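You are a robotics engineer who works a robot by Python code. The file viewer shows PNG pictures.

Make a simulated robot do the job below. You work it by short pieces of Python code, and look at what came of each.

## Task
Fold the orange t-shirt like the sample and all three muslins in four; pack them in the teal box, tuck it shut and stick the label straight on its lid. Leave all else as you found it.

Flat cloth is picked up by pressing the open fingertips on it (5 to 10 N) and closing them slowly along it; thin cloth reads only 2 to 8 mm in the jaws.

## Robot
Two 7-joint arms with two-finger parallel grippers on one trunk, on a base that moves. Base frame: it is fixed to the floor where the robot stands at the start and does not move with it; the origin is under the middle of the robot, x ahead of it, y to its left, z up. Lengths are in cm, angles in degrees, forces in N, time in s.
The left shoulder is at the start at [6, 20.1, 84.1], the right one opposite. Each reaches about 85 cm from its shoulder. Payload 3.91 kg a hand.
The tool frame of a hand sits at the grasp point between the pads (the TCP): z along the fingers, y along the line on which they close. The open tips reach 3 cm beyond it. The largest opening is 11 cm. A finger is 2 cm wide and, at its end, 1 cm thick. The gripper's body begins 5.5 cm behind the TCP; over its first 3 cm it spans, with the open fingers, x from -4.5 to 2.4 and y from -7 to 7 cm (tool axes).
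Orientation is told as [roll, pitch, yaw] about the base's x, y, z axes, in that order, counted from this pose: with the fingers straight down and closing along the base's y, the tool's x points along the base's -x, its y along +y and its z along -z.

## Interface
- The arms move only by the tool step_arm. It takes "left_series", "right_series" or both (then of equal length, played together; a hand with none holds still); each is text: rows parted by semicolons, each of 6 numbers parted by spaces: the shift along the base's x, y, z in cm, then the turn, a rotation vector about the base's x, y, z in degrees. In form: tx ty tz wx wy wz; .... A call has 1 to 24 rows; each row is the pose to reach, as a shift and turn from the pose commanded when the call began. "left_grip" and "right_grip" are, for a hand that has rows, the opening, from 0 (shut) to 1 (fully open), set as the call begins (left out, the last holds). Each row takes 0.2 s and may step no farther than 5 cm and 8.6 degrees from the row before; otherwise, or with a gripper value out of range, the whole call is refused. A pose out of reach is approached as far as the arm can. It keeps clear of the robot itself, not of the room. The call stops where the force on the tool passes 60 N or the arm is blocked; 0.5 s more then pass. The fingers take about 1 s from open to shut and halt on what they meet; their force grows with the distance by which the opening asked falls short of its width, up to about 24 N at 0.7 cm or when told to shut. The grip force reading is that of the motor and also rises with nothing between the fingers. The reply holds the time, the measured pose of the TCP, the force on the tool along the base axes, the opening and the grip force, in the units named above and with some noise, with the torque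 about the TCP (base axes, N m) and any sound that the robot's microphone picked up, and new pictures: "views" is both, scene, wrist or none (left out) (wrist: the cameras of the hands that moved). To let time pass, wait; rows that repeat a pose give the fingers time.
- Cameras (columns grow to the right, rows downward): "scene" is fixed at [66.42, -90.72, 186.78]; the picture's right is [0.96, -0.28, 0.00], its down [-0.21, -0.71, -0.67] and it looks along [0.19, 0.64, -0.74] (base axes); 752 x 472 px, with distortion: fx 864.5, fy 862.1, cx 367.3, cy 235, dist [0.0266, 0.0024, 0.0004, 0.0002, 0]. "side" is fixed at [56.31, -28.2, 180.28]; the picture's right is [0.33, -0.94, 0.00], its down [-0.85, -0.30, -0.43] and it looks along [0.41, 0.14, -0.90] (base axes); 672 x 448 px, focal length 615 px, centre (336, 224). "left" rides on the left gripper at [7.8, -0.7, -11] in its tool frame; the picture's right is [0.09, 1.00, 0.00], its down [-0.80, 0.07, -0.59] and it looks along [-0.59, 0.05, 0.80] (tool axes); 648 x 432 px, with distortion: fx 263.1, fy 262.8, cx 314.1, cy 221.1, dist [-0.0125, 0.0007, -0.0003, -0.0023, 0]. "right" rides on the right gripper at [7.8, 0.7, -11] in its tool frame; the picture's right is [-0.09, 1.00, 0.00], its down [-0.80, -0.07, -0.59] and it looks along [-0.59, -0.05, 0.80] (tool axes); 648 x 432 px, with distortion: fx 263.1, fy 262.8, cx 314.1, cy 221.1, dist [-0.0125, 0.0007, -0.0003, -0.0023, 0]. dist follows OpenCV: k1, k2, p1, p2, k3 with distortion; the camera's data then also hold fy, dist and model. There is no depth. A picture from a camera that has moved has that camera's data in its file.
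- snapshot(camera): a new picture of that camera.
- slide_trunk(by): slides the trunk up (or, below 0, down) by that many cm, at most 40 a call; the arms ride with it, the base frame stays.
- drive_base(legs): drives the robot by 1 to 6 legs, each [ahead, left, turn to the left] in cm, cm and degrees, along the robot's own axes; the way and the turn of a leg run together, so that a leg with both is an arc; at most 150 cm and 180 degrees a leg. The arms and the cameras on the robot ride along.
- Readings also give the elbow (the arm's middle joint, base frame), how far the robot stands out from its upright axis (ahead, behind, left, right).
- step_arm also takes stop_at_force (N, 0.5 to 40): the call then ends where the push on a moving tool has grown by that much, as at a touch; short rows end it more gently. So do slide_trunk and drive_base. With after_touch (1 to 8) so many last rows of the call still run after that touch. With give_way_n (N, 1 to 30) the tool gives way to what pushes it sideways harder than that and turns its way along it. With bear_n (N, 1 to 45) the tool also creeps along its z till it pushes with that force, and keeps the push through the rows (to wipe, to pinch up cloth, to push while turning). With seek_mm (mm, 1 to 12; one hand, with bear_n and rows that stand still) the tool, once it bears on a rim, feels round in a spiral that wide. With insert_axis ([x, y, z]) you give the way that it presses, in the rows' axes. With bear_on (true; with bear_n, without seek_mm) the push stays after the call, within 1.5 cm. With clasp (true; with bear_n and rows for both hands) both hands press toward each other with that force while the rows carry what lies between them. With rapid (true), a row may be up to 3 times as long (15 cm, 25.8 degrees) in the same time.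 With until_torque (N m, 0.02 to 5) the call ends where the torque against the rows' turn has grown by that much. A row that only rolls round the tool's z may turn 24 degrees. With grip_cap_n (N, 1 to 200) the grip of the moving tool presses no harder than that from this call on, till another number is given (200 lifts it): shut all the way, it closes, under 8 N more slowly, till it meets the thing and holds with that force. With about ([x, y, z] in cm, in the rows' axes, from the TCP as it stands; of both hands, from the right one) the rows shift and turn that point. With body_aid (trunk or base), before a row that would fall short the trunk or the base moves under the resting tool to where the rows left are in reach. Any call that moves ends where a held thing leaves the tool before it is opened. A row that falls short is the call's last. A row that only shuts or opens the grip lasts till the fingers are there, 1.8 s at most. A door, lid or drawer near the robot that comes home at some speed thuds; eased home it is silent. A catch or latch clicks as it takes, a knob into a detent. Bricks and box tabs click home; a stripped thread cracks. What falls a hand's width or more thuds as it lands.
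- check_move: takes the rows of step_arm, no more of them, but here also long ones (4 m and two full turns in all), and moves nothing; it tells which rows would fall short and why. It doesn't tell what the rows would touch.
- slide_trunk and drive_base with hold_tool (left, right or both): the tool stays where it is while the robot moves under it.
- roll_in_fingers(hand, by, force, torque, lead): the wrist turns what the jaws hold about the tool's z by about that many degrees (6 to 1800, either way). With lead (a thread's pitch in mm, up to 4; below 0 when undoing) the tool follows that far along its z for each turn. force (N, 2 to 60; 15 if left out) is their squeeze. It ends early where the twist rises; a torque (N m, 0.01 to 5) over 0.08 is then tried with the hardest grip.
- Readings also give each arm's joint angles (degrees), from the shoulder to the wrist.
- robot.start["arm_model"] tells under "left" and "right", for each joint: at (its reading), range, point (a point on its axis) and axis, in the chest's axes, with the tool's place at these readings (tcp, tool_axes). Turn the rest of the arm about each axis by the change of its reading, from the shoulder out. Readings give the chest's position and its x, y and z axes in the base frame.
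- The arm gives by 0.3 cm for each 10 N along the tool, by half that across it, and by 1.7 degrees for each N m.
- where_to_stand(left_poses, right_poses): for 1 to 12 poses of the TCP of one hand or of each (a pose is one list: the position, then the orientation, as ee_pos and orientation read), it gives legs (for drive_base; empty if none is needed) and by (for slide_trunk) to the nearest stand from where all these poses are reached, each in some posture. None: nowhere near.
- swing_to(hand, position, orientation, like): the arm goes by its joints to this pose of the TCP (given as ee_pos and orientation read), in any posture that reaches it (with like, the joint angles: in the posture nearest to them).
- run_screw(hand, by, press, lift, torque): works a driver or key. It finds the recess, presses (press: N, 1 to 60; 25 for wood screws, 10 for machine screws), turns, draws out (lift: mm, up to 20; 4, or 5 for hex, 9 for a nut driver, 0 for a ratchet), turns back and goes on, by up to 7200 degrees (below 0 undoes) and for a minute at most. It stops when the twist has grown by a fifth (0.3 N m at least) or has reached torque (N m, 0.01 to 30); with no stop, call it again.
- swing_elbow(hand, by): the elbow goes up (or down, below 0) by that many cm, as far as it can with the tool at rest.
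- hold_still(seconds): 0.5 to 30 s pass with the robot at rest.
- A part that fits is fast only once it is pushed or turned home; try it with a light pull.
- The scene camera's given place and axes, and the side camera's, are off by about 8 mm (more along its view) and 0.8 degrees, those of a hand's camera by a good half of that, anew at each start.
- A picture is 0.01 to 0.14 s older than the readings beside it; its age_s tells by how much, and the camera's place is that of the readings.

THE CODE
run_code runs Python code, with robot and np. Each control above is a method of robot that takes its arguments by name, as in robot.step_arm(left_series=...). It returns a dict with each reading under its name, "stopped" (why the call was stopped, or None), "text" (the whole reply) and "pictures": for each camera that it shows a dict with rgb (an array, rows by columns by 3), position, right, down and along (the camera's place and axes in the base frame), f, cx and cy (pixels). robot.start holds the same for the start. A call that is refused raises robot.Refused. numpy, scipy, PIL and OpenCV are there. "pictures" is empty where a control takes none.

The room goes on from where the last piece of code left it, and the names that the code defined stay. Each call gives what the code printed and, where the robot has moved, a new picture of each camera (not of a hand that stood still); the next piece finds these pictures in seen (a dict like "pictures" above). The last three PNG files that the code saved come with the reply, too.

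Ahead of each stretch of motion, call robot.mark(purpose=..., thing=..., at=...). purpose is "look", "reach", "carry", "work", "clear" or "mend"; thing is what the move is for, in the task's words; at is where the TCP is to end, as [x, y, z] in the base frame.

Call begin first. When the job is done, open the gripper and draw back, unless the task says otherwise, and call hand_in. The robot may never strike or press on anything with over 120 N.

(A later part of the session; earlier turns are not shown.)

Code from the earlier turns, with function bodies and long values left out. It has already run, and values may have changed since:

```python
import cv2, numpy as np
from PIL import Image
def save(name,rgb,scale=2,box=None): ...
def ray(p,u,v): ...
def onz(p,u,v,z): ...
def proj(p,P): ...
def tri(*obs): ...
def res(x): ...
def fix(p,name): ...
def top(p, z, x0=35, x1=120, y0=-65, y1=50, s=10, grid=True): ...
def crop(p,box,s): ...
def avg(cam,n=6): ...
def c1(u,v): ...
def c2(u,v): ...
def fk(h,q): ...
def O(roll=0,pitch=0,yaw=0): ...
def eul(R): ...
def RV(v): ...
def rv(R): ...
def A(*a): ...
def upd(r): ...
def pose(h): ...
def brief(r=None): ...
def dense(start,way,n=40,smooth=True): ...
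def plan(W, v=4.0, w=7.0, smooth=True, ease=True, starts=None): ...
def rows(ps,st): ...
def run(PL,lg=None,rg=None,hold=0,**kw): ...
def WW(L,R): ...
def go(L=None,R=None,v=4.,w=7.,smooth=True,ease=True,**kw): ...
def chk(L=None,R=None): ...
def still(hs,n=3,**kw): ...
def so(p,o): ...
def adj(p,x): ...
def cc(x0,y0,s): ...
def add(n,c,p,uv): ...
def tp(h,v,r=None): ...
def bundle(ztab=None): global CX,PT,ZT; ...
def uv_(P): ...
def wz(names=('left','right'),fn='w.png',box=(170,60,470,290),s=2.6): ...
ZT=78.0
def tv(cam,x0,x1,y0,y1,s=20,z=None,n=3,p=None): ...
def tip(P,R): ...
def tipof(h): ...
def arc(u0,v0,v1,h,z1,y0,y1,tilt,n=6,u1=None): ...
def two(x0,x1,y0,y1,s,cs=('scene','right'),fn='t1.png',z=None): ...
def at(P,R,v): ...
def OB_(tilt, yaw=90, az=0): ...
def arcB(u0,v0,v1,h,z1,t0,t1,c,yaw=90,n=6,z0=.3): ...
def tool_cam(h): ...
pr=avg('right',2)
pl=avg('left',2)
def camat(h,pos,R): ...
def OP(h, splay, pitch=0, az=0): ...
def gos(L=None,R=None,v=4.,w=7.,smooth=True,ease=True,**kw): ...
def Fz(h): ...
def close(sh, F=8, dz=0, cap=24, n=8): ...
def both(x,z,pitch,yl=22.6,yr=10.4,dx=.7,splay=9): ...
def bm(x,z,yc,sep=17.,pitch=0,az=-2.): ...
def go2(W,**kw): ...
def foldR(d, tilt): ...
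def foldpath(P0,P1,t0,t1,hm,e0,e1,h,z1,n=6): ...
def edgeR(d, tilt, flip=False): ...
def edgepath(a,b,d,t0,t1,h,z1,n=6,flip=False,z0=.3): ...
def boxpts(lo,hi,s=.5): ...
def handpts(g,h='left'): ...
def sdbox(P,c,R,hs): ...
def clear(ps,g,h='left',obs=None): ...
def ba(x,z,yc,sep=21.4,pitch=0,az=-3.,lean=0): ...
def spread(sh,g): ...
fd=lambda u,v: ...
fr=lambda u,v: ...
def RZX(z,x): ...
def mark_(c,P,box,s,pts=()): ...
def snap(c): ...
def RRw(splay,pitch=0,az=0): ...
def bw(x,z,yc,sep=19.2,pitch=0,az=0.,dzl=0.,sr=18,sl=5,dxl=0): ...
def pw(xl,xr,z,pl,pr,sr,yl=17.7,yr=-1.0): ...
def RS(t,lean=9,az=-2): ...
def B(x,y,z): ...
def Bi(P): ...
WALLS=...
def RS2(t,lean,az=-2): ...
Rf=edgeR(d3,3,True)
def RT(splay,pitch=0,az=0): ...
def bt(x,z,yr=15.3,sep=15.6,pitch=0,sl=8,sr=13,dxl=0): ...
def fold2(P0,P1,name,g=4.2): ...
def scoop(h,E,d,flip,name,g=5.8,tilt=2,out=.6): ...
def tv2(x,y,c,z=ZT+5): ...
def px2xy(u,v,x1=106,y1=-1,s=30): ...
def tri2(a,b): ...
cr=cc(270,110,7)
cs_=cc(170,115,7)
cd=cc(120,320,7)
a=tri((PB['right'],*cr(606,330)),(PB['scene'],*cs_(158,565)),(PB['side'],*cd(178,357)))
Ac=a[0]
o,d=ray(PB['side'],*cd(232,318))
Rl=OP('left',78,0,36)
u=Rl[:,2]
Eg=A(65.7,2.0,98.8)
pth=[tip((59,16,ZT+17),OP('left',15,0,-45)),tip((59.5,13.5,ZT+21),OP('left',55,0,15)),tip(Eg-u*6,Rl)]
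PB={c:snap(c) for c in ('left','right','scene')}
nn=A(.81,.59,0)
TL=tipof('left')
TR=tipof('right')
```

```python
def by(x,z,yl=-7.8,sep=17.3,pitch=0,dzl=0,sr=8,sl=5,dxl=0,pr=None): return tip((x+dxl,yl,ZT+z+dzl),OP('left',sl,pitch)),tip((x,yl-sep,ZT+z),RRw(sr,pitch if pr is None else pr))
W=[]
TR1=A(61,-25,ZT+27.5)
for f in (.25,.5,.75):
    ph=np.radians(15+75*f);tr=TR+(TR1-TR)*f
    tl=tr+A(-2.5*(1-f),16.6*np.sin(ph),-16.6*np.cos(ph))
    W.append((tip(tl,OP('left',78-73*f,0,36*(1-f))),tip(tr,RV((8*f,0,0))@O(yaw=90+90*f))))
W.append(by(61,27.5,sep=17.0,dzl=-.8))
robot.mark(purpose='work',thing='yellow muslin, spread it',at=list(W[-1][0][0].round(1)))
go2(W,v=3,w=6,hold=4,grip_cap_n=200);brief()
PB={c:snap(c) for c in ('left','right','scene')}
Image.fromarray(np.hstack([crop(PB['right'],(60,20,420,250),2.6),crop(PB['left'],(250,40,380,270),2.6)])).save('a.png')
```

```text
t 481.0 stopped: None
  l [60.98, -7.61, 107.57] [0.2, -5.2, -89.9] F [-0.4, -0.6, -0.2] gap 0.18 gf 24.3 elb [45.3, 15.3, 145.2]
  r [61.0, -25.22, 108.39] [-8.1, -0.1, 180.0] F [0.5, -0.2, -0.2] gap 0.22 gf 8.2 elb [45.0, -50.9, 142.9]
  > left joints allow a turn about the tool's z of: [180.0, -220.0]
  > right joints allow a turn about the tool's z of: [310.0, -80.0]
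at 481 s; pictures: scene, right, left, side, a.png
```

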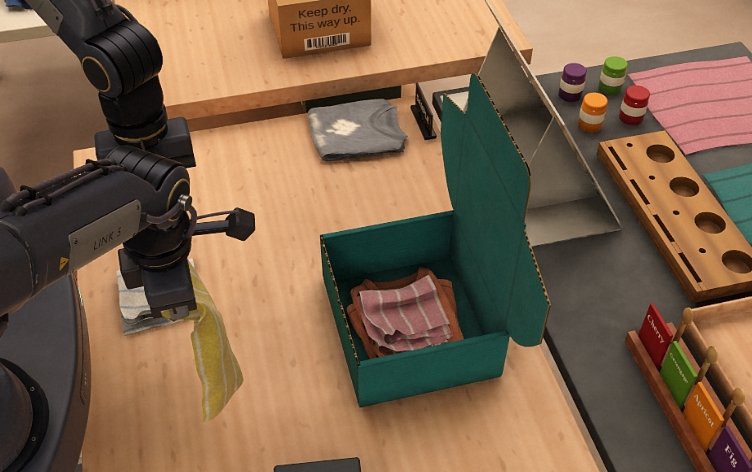

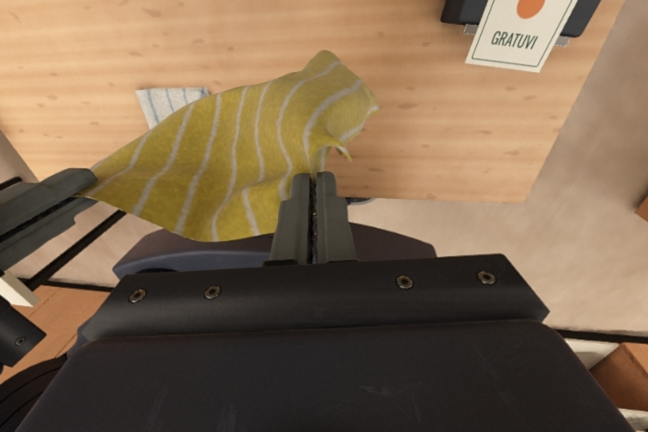

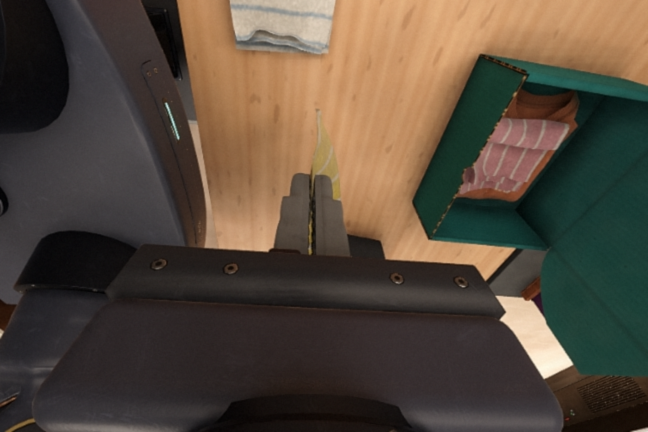

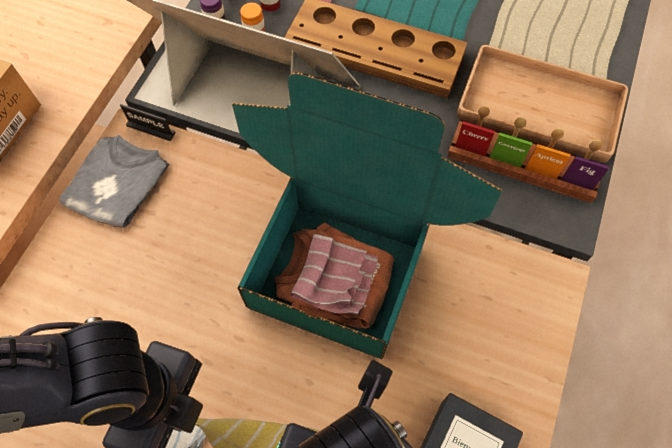

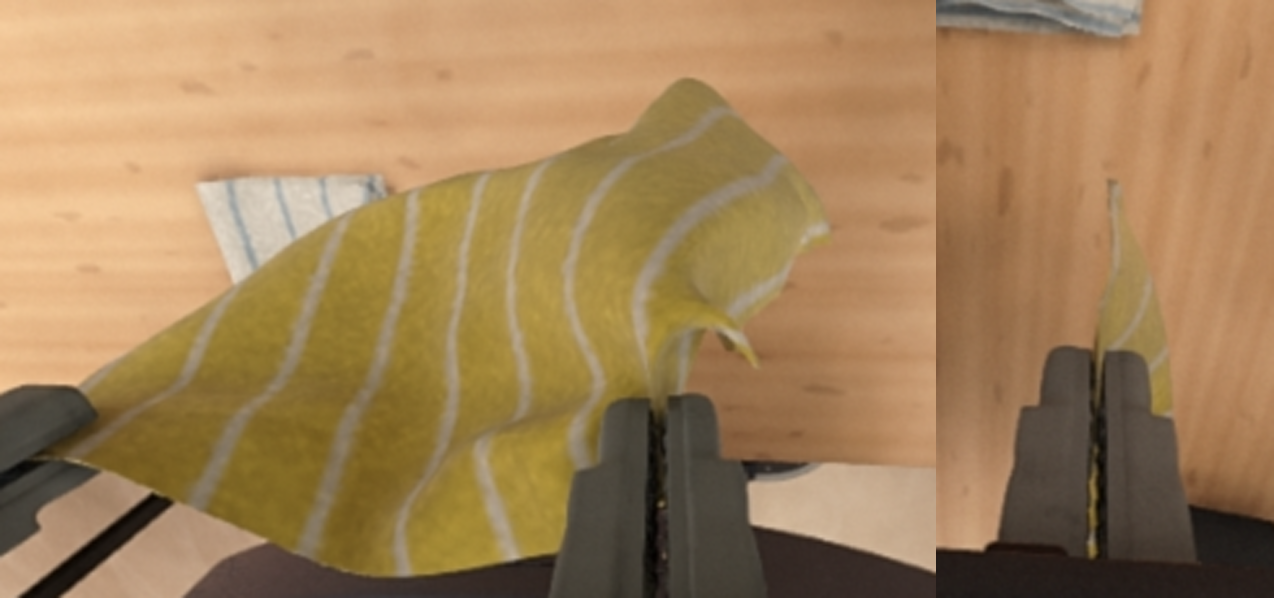

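```python
import inspect
from PIL import Image
for c in ['scene','side']:
    r=robot.snapshot(camera=c)
    p=r['pictures'][c]
    Image.fromarray(p['rgb']).resize((p['rgb'].shape[1]*2,p['rgb'].shape[0]*2),Image.LANCZOS).save(c+'_n.png')
```

```text
at 481 s; pictures: scene_n.png, side_n.png
```

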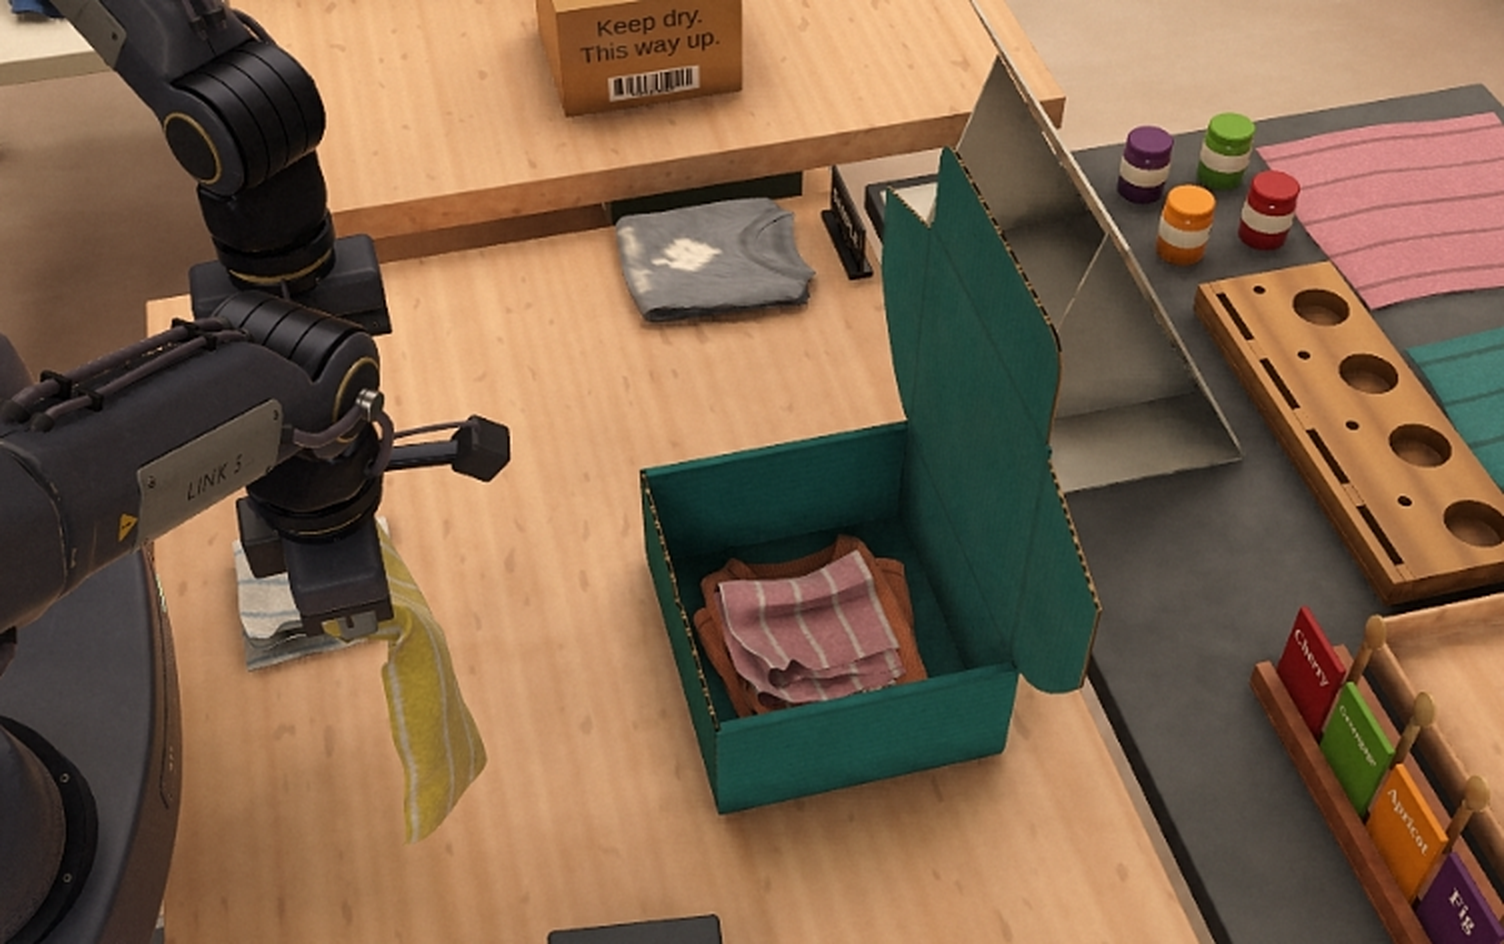

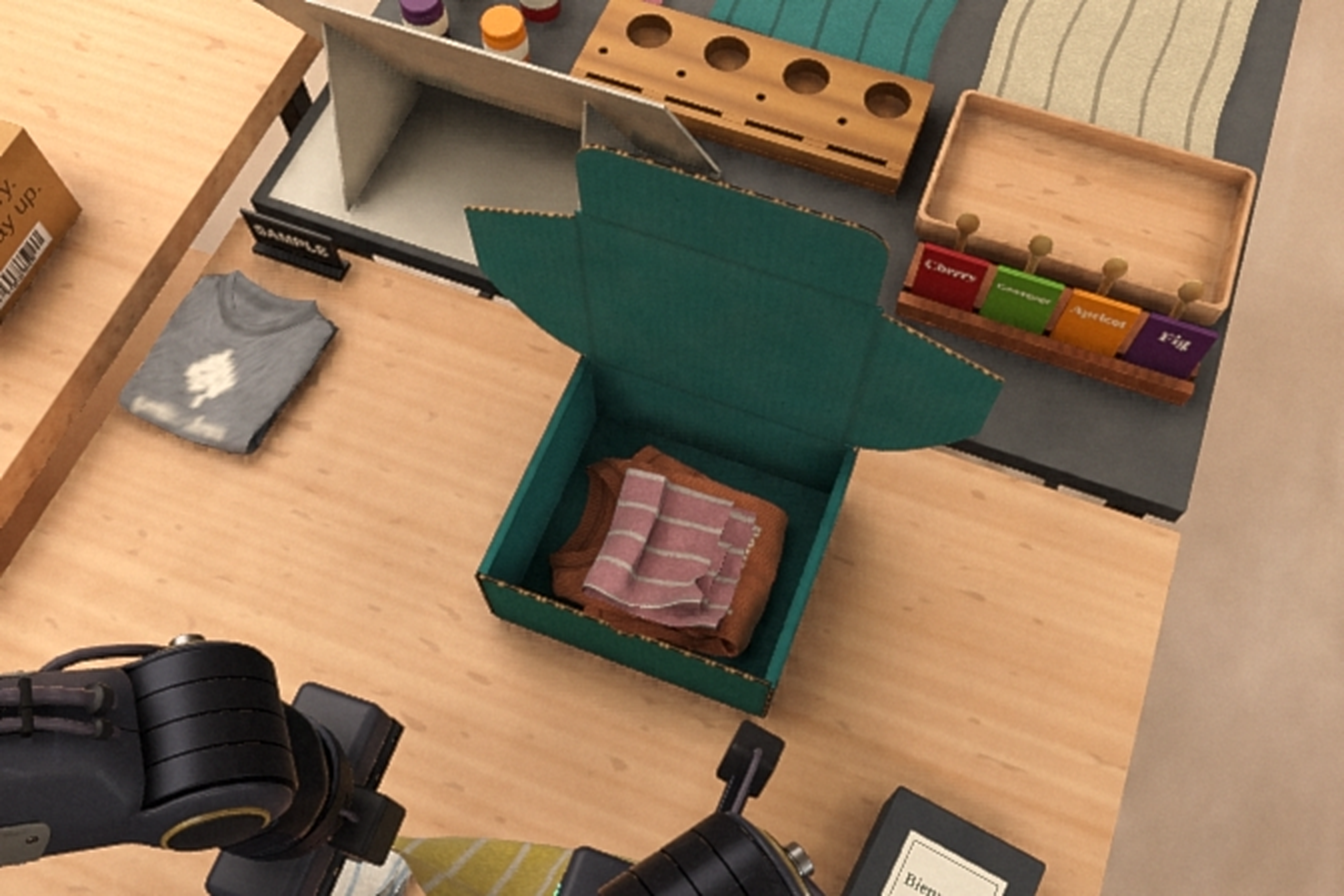

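```python
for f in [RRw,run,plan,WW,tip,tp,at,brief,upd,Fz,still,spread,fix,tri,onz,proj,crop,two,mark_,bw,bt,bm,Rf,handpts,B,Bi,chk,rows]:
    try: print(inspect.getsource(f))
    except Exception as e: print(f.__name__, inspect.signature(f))
print(WALLS)
pl=avg('left',3);pr=avg('right',3)
Image.fromarray(np.vstack([cv2.resize(pl['rgb'],None,fx=1.6,fy=1.6),cv2.resize(pr['rgb'],None,fx=1.6,fy=1.6)])).save('a.png')
brief()
```

```text
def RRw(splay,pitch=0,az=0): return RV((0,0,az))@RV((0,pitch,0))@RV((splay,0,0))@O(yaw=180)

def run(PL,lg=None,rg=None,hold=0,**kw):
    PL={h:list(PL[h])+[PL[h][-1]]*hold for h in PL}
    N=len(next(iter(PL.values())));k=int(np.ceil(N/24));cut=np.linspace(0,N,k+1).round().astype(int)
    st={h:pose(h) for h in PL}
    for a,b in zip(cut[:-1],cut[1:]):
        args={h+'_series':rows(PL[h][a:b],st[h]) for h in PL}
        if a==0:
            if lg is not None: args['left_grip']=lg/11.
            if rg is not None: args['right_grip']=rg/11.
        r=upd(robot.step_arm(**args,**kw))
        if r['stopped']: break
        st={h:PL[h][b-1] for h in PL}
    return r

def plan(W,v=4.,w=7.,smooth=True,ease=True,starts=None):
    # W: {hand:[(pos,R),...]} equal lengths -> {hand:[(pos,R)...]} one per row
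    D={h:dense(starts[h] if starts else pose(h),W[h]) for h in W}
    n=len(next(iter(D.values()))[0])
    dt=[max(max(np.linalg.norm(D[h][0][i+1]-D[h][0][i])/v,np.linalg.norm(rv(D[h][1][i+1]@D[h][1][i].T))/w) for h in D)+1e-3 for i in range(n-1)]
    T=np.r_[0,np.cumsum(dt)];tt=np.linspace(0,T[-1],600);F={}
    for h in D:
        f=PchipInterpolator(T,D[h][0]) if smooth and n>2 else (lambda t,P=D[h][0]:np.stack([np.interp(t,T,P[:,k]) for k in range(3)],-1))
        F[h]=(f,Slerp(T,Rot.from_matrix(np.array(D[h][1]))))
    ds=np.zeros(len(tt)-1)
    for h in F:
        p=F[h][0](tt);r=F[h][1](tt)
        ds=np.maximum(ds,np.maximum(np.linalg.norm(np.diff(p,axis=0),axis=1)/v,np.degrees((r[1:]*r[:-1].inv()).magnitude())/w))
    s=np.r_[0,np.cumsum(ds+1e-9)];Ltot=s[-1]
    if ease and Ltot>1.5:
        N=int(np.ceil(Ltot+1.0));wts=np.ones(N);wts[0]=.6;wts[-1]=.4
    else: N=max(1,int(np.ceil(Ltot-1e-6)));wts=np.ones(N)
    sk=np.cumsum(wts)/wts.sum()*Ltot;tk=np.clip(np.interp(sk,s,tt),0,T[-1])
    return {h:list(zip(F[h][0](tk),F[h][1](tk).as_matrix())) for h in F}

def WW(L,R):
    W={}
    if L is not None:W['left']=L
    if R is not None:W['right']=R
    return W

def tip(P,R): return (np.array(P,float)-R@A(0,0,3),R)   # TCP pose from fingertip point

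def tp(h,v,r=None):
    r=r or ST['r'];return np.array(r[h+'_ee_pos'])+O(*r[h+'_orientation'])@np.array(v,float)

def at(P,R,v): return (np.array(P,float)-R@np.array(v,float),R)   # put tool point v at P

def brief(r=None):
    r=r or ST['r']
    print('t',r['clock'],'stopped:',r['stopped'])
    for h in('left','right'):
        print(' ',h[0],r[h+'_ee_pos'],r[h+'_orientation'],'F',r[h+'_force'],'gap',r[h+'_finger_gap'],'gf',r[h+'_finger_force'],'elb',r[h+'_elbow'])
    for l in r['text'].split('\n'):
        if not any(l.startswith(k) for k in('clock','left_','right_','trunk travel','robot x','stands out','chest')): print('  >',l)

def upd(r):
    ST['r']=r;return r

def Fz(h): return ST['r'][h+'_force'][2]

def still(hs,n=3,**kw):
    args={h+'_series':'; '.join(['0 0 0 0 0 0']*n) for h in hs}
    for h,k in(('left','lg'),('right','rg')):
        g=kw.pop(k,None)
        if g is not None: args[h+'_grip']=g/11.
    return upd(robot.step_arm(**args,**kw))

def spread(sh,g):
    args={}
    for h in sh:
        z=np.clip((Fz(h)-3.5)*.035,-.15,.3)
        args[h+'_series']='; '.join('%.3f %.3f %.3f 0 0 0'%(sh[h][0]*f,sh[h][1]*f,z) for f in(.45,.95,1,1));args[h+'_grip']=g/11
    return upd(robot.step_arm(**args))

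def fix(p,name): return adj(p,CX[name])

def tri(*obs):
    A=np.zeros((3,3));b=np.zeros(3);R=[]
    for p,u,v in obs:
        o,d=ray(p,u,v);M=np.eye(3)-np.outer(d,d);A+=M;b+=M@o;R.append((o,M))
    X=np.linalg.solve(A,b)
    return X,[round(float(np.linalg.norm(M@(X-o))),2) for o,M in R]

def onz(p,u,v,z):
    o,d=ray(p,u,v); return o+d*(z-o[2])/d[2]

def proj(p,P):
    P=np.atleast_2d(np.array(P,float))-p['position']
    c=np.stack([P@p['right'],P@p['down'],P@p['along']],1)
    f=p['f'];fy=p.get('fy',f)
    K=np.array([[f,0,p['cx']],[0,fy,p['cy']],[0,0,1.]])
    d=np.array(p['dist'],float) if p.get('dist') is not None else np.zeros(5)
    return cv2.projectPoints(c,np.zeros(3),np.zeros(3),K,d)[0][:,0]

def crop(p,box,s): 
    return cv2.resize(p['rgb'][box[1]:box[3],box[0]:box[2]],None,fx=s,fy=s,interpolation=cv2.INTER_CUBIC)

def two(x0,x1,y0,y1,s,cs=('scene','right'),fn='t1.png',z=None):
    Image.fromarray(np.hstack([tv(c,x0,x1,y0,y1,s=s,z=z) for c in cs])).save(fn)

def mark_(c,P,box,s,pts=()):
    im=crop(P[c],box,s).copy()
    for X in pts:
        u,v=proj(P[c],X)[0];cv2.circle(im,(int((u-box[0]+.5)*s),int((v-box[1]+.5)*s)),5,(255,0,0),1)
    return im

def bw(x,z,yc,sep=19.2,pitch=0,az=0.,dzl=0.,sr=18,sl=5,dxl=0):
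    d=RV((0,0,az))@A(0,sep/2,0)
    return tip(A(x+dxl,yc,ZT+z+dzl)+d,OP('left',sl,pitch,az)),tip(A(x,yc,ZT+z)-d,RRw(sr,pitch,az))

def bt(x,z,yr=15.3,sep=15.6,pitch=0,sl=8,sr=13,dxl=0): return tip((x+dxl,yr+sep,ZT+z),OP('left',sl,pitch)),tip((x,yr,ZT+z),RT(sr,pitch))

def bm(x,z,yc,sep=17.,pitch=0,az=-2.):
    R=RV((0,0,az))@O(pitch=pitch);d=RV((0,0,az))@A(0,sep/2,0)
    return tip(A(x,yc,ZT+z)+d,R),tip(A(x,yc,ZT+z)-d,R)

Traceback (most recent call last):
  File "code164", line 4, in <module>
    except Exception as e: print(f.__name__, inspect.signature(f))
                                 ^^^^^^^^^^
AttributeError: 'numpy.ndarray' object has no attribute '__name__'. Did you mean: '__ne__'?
at 481 s; pictures: none, as the robot has not moved
```

```python
print(WALLS)
pl=avg('left',3);pr=avg('right',3)
Image.fromarray(np.vstack([cv2.resize(pl['rgb'],None,fx=1.6,fy=1.6),cv2.resize(pr['rgb'],None,fx=1.6,fy=1.6)])).save('a.png')
brief()
```

```text
{'front': (array([ 82.56, -15.  ,  83.3 ]), array([[ 1.  ,  0.03,  0.  ],
       [-0.03,  1.  , -0.  ],
       [-0.  ,  0.  ,  1.  ]]), array([ 0.15, 12.27,  5.3 ])), 'back': (array([103.54, -15.7 ,  83.3 ]), array([[ 1.  ,  0.03,  0.  ],
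       [-0.03,  1.  , -0.  ],
       [-0.  ,  0.  ,  1.  ]]), array([ 0.15, 12.27,  5.3 ])), 'lw': (array([93.44, -3.54, 83.3 ]), array([[ 1.  ,  0.03,  0.  ],
       [-0.03,  1.  , -0.  ],
       [-0.  ,  0.  ,  1.  ]]), array([10.65,  0.45,  5.3 ])), 'rw': (array([ 92.66, -27.16,  83.3 ]), array([[ 1.  ,  0.03,  0.  ],
       [-0.03,  1.  , -0.  ],
       [-0.  ,  0.  ,  1.  ]]), array([10.65,  0.45,  5.3 ])), 'lid': (array([103.64, -15.7 , 103.  ]), array([[ 1.  ,  0.03,  0.  ],
       [-0.03,  1.  , -0.  ],
       [-0.  ,  0.  ,  1.  ]]), array([ 0.2, 11.3, 14.5])), 'dust': (array([103.74, -15.7 ,  98.  ]), array([[ 1.  ,  0.03,  0.  ],
       [-0.03,  1.  , -0.  ],
       [-0.  ,  0.  ,  1.  ]]), array([ 0.3, 20.7,  9. ])), 'disp': (array([ 72.2, -43.7,  81.7]), array([[ 0.98,  0.17,  0.  ],
       [-0.17,  0.98, -0.  ],
       [-0.  ,  0.  ,  1.  ]]), array([5.7, 5.8, 3.7])), 'label': (array([ 69.4, -43.3,  85.4]), array([[ 0.98,  0.17,  0.  ],
       [-0.17,  0.98, -0.  ],
       [-0.  ,  0.  ,  1.  ]]), array([5.6 , 3.9 , 0.15]))}
t 481.0 stopped: None
  l [60.98, -7.61, 107.57] [0.2, -5.2, -89.9] F [-0.4, -0.6, -0.2] gap 0.18 gf 24.3 elb [45.3, 15.3, 145.2]
  r [61.0, -25.22, 108.39] [-8.1, -0.1, 180.0] F [0.5, -0.2, -0.2] gap 0.22 gf 8.2 elb [45.0, -50.9, 142.9]
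  > left joints allow a turn about the tool's z of: [180.0, -220.0]
  > right joints allow a turn about the tool's z of: [310.0, -80.0]
at 481 s; pictures: a.png
```

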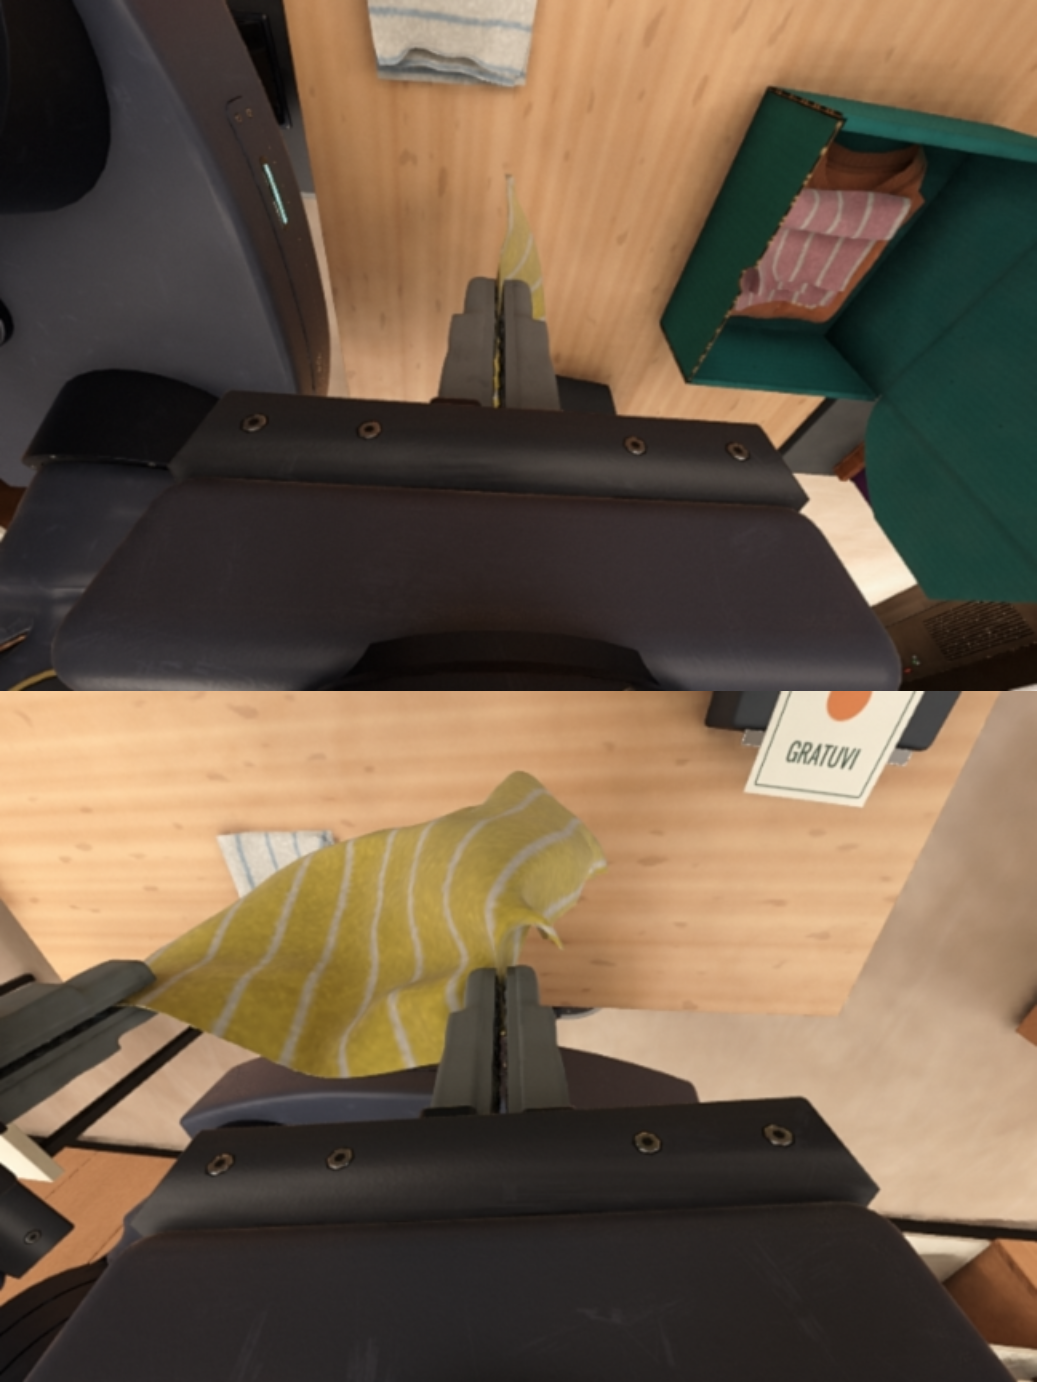

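```python
robot.mark(purpose='work',thing='yellow muslin, lay out and fold',at=[57,-26,ZT+28])
go2([by(57.5,25.8,sep=18.3,dzl=-.6,pr=35)],v=3,w=6,hold=2)
brief()
P={c:avg(c,3) for c in('scene','left','right')}
Image.fromarray(np.hstack([crop(P['scene'],(80,200,330,472),3),np.vstack([cv2.resize(P[c]['rgb'],(612,408)) for c in('left','right')])])).save('a.png')
```

```text
t 483.2 stopped: None
  l [57.49, -7.48, 106.16] [-0.3, -5.0, -90.4] F [-0.4, -0.8, -0.3] gap 0.18 gf 24.0 elb [44.1, 15.3, 145.5]
  r [59.2, -26.53, 106.23] [-8.4, -34.9, -179.4] F [0.3, 0.2, 0.0] gap 0.22 gf 8.3 elb [55.1, -53.1, 135.8]
  > left joints allow a turn about the tool's z of: [180.0, -220.0]
  > right joints allow a turn about the tool's z of: [360.0, -80.0]
at 484 s; pictures: scene, right, left, side, a.png
```

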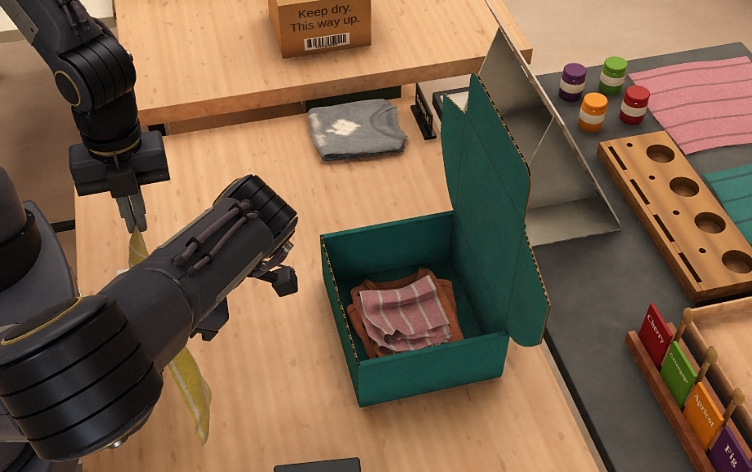

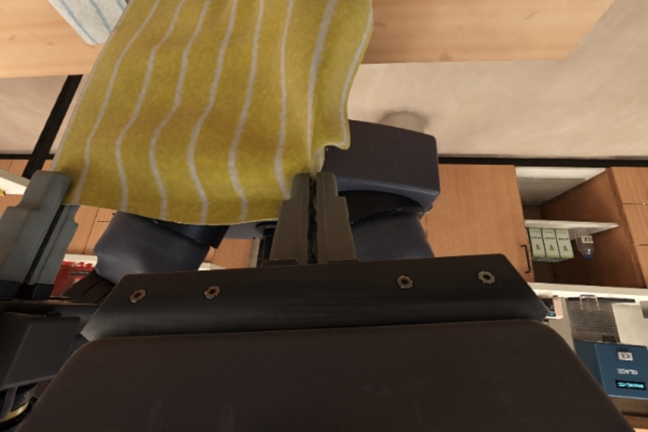

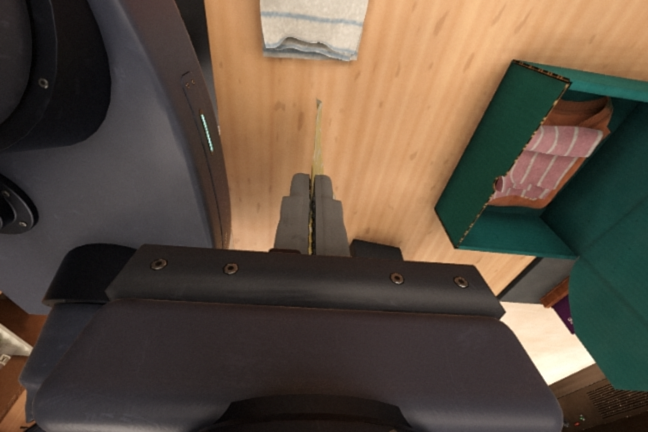

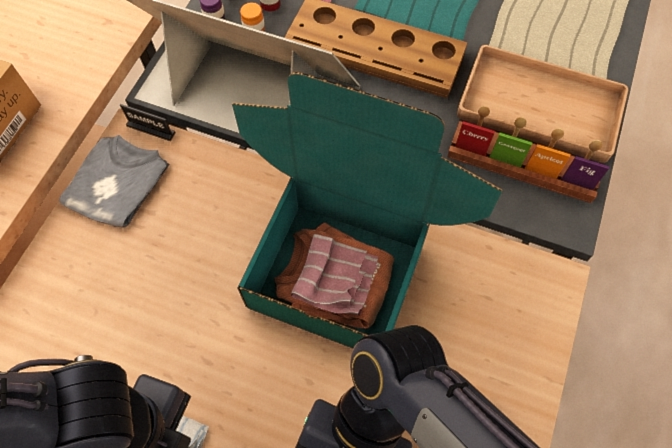

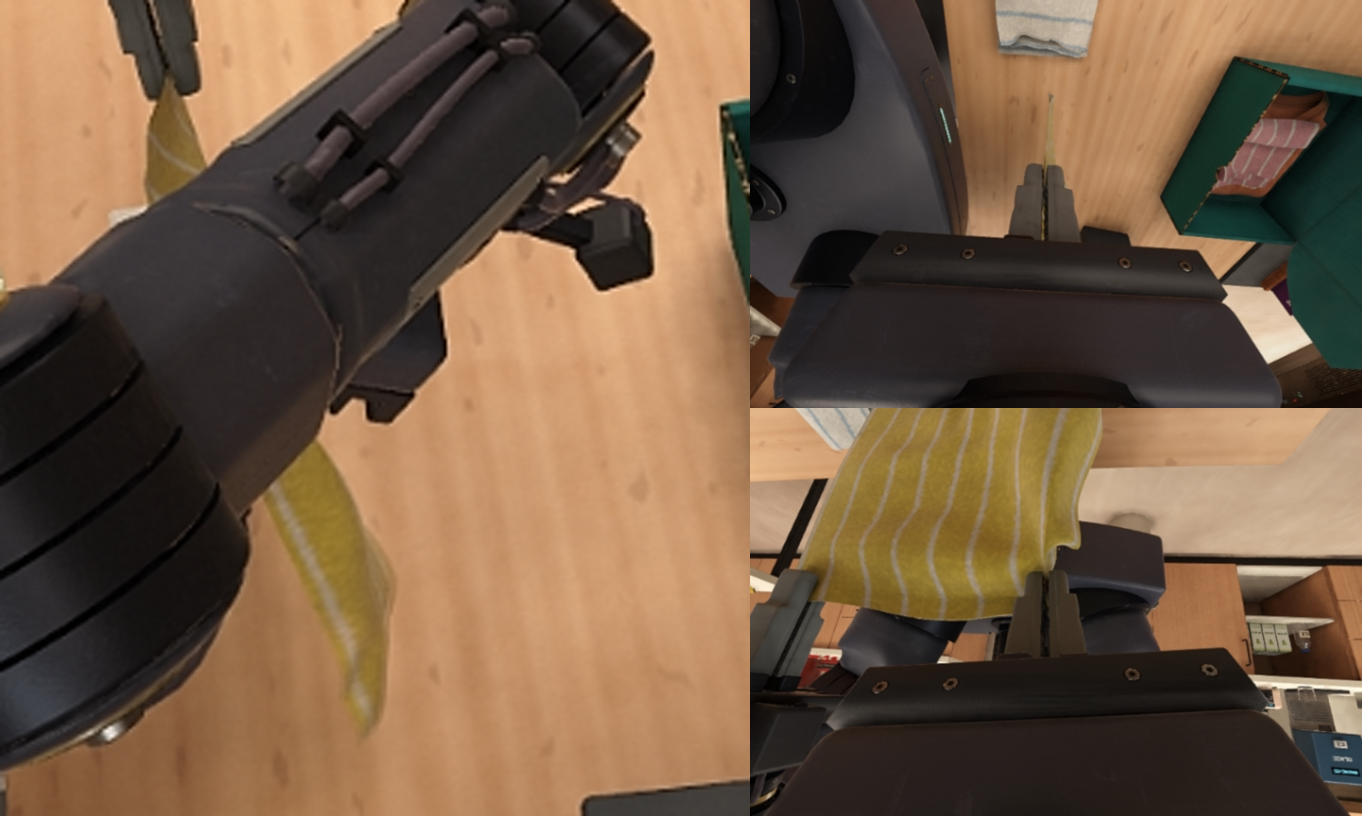

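```python
ps=fix(P['scene'],'scene');pl=fix(P['left'],'left')
for z in(2,3,4,5): print(z,onz(ps,80+368/3,200+738/3,ZT+z),onz(pl,319,99,ZT+z))
```

```text
2 [ 59.47 -28.38  79.94] [58.2  -9.43 79.94]
3 [ 59.53 -28.97  80.94] [58.17 -9.14 80.94]
4 [ 59.59 -29.55  81.94] [58.14 -8.84 81.94]
5 [ 59.65 -30.14  82.94] [58.11 -8.54 82.94]
at 484 s; pictures: none, as the robot has not moved
```

```python
S=[(57.5,23.9,35),(60.5,22.2,35),(64.3,20.4,35),(68,18.2,35),(71,16,32),(74,13.3,27),(77,10.3,18),(78.3,8.8,12),(76.5,7.2,5),(73.5,5.7,0)]
W=[by(x,z,sep=18.3,dzl=-.6,pr=p) for x,z,p in S]
print(clear([w[0] for w in W],.2,'left',WALLS),clear([w[1] for w in W],.2,'right',WALLS))
go2(W,v=2.6,w=6,hold=2)
brief()
P={c:avg(c,3) for c in('scene','left','right','side')}
Image.fromarray(np.hstack([tv(c,55,85,-36,0,s=22,p=P[c]) for c in('scene','side')])).save('t1.png')
```

```text
{('fing', 'front'): 2.7} {('fing', 'front'): 2.1, ('fing', 'rw'): 2.1}
t 487.9 stopped: None
  l [73.44, -7.58, 86.0] [0.2, -4.6, -89.9] F [-0.4, -0.8, -0.1] gap 0.18 gf 23.8 elb [64.2, 9.0, 132.5]
  r [73.48, -26.55, 86.62] [-8.1, -0.2, 179.6] F [0.4, -0.1, -0.3] gap 0.22 gf 8.1 elb [63.1, -50.1, 128.1]
  > left joints allow a turn about the tool's z of: [150.0, -300.0]
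  > right joints allow a turn about the tool's z of: [360.0, -50.0]
at 488 s; pictures: scene, right, left, side, t1.png
```

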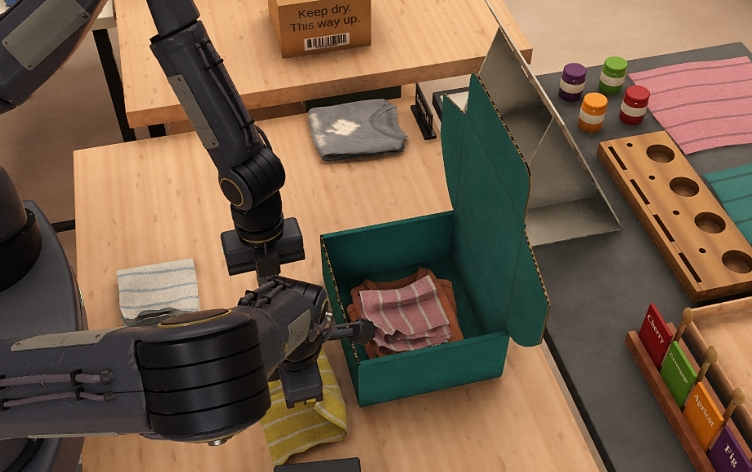

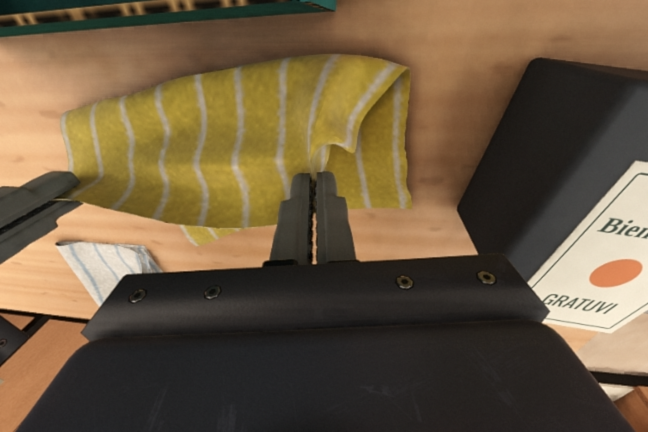

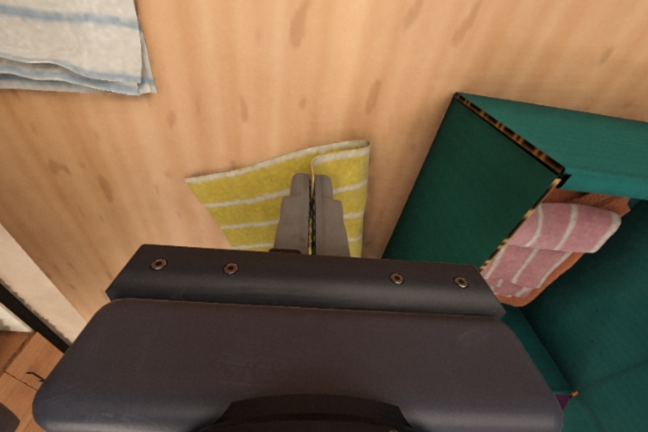

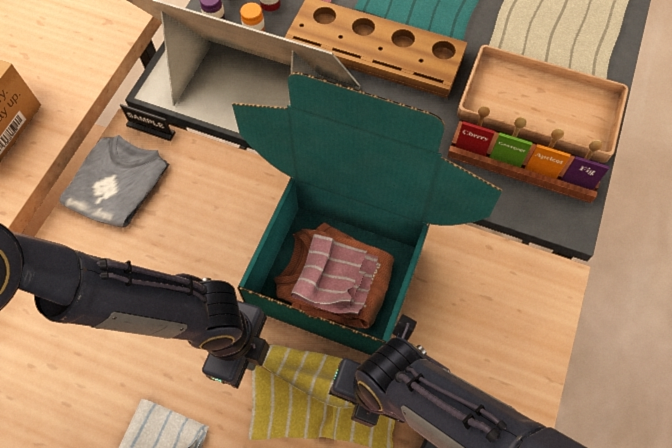

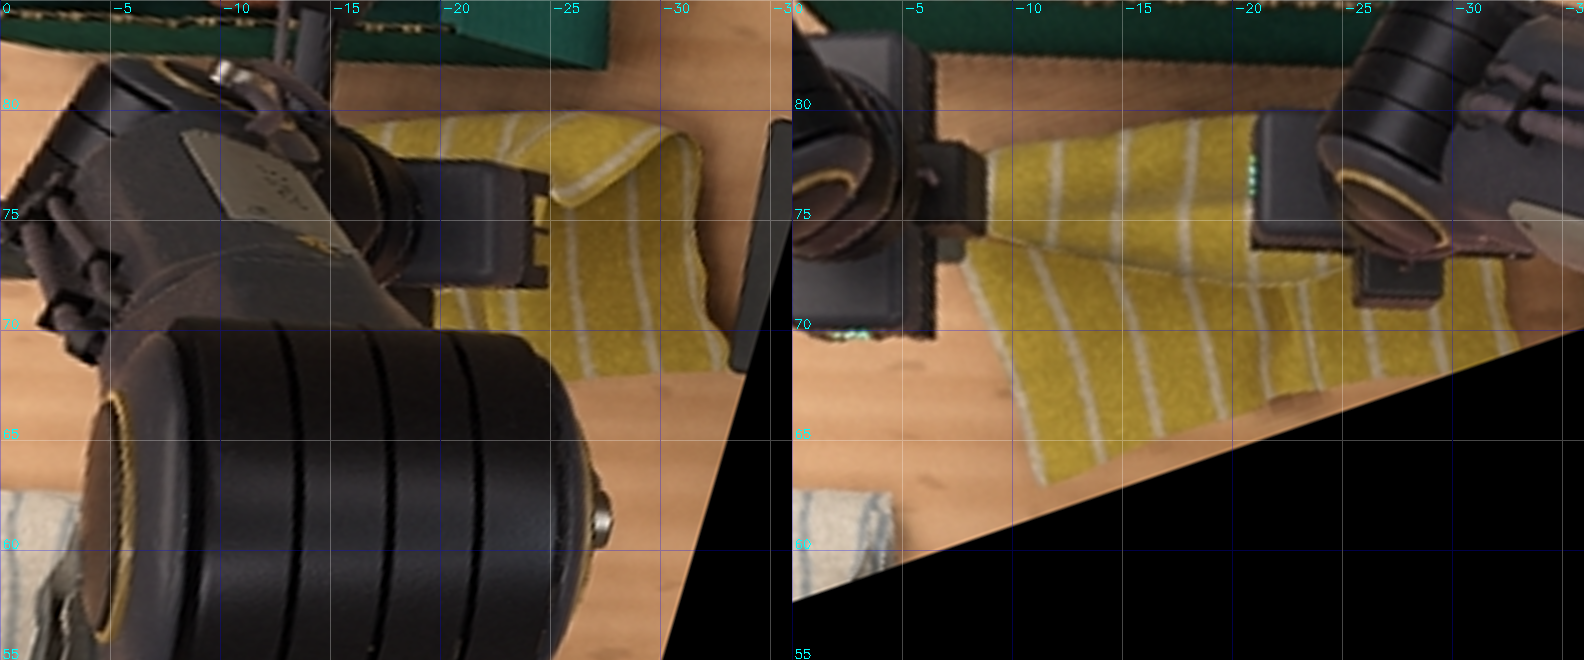

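```python
def byy(Lp,Rp,pl,azl,azr,sr,sl=5,pr=0): return tip((Lp[0],Lp[1],ZT+Lp[2]),OP('left',sl,pl,azl)),tip((Rp[0],Rp[1],ZT+Rp[2]),RRw(sr,pr,azr))
W=[byy((70.3,-9.4,4.2),(71.8,-27.7,4.3),-14,8,5,5),byy((67.4,-10.7,2.4),(70.1,-28.8,2.2),-26,15,9,2),byy((66.5,-11.1,1.0),(69.5,-29.2,.75),-30,17,10,1)]
print(clear([w[1] for w in W],.2,'right',WALLS))
go2(W,v=2.2,w=6,hold=2)
brief()
P={c:avg(c,3) for c in('scene','left','right','side')}
Image.fromarray(np.hstack([tv(c,55,85,-36,-4,s=19,p=P[c]) for c in('left','side','right')])).save('t1.png')
```

```text
{('body', 'disp'): 1.7, ('body', 'label'): 2.3}
t 490.3 stopped: None
  l [65.08, -11.27, 81.58] [30.3, -4.6, -75.7] F [-0.7, -0.6, 0.4] gap 0.18 gf 24.2 elb [43.2, -26.2, 124.9]
  r [69.48, -29.26, 81.66] [-1.0, 0.0, -169.8] F [0.4, 0.4, 0.8] gap 0.22 gf 7.8 elb [64.7, -48.2, 126.8]
  > left joints allow a turn about the tool's z of: [10.0, -330.0]
  > right joints allow a turn about the tool's z of: [200.0, -50.0]
at 490 s; pictures: scene, right, left, side, t1.png
```

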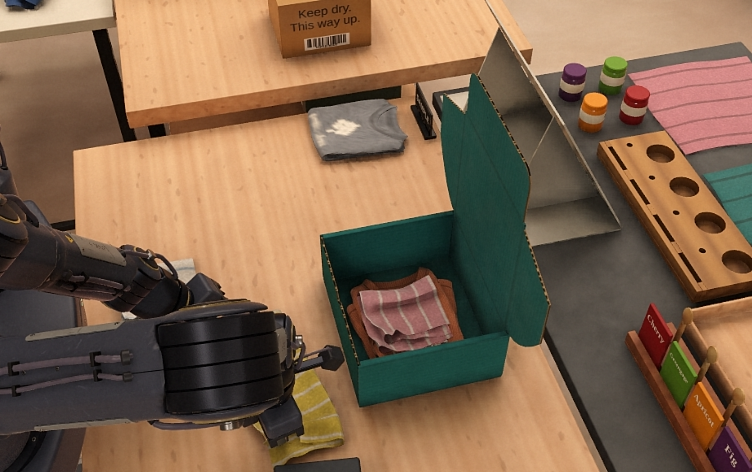

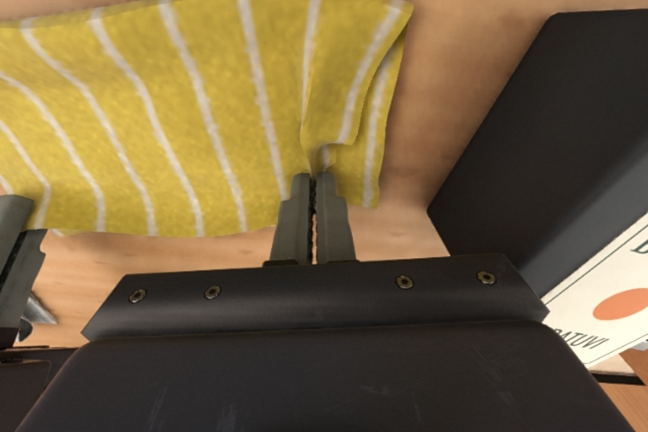

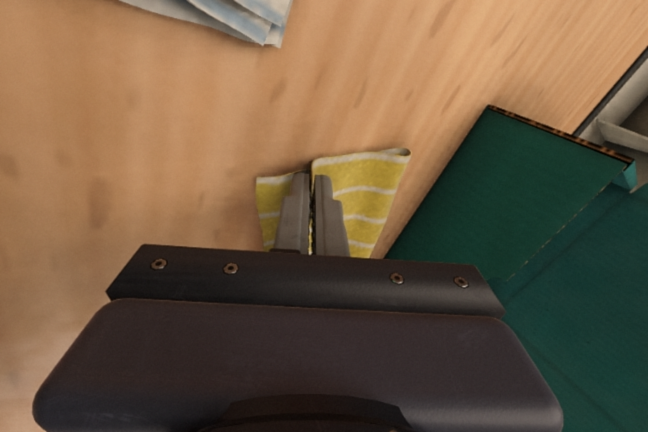

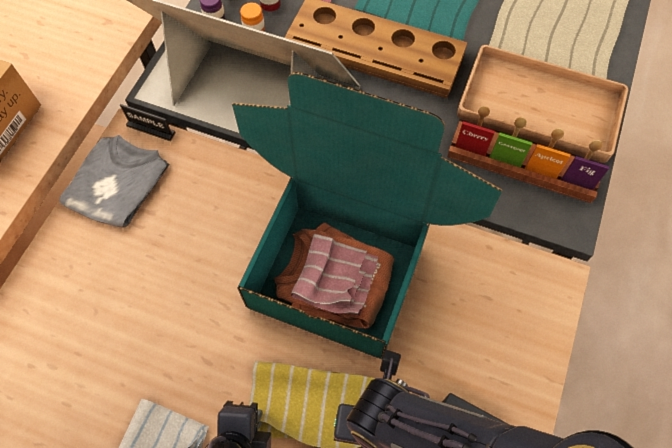

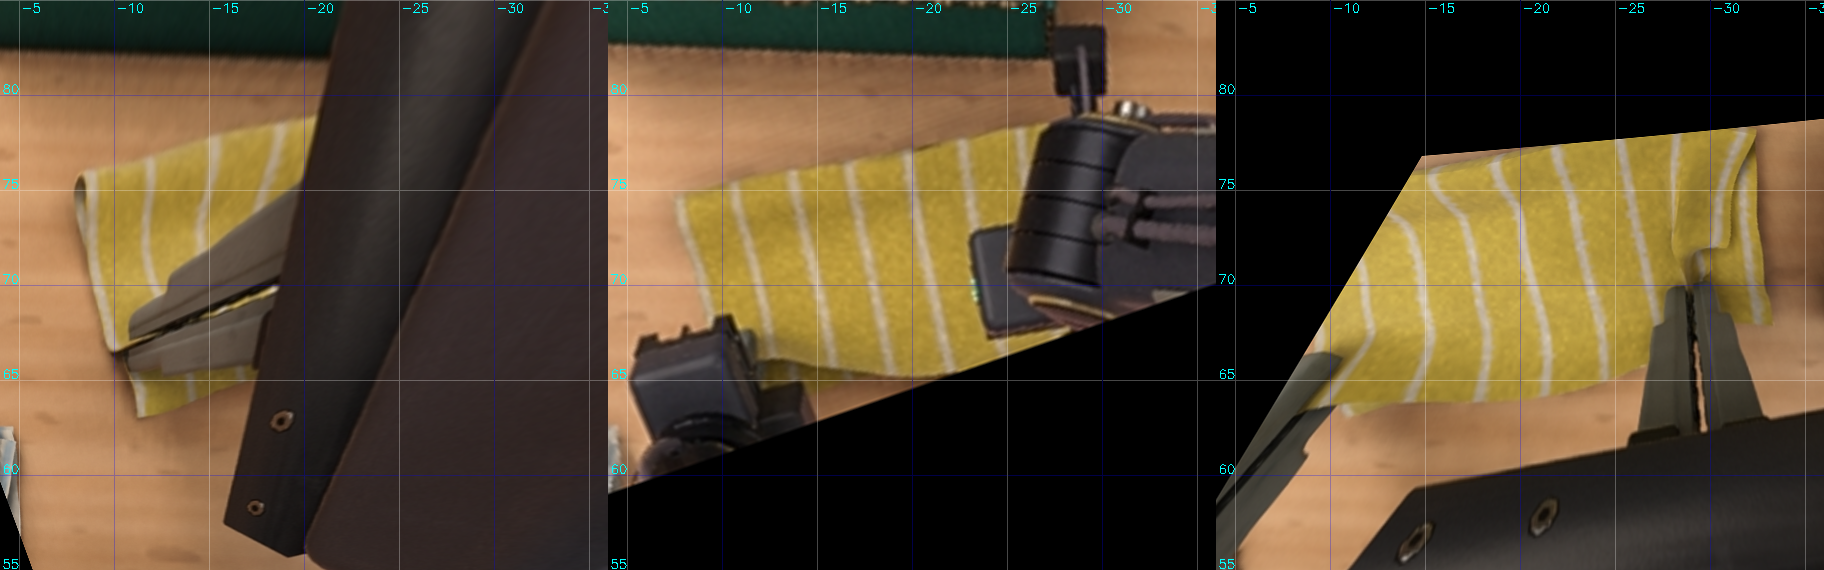

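```python
Rr=RRw(1,0,10)
go(R=[tip((69.9,-29.15,ZT+.42),Rr)],hold=1);print(Fz('right'))
if Fz('right')<1.5: go(R=[tip((69.9,-29.15,ZT+.3),Rr)],hold=1);print(Fz('right'))
spread({'right':(.3,-1.65)},3.6)
brief()
im1=crop(avg('right',2),(130,0,500,280),2.4)
robot.mark(purpose='clear',thing='yellow muslin',at=[60,-12,ZT+9])
Rl=OP('left',5,-30,17);u=RV((0,0,17))@A(1,0,0);T0=tp('left',(0,0,3))
up=RV((0,0,17))@A(np.cos(np.radians(30)),0,np.sin(np.radians(30)))
go(L=[tip(T0+up*.9,Rl)],lg=2.2,hold=2)
im2=crop(avg('left',2),(130,0,500,280),2.4)
Image.fromarray(np.hstack([im1,im2])).save('a.png')
brief()
```

```text
1.9
t 492.4 stopped: None
  l [65.04, -11.33, 81.54] [30.2, -4.6, -75.7] F [-0.8, -0.7, 0.5] gap 0.18 gf 23.8 elb [43.2, -26.2, 124.9]
  r [70.22, -30.81, 81.26] [-1.0, -0.1, -169.8] F [-0.1, 0.4, 1.9] gap 3.61 gf 0.0 elb [64.3, -49.2, 126.6]
  > right joints allow a turn about the tool's z of: [200.0, -50.0]
t 493.2 stopped: None
  l [65.79, -11.04, 82.02] [30.2, -4.5, -75.2] F [-0.9, -0.3, 0.3] gap 2.18 gf 0.0 elb [44.1, -25.7, 125.5]
  r [70.23, -30.83, 81.26] [-1.0, 0.0, -169.8] F [0.3, 0.3, 1.5] gap 3.63 gf 0.0 elb [64.3, -49.2, 126.6]
  > left joints allow a turn about the tool's z of: [20.0, -330.0]
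at 493 s; pictures: scene, right, left, side, a.png
```

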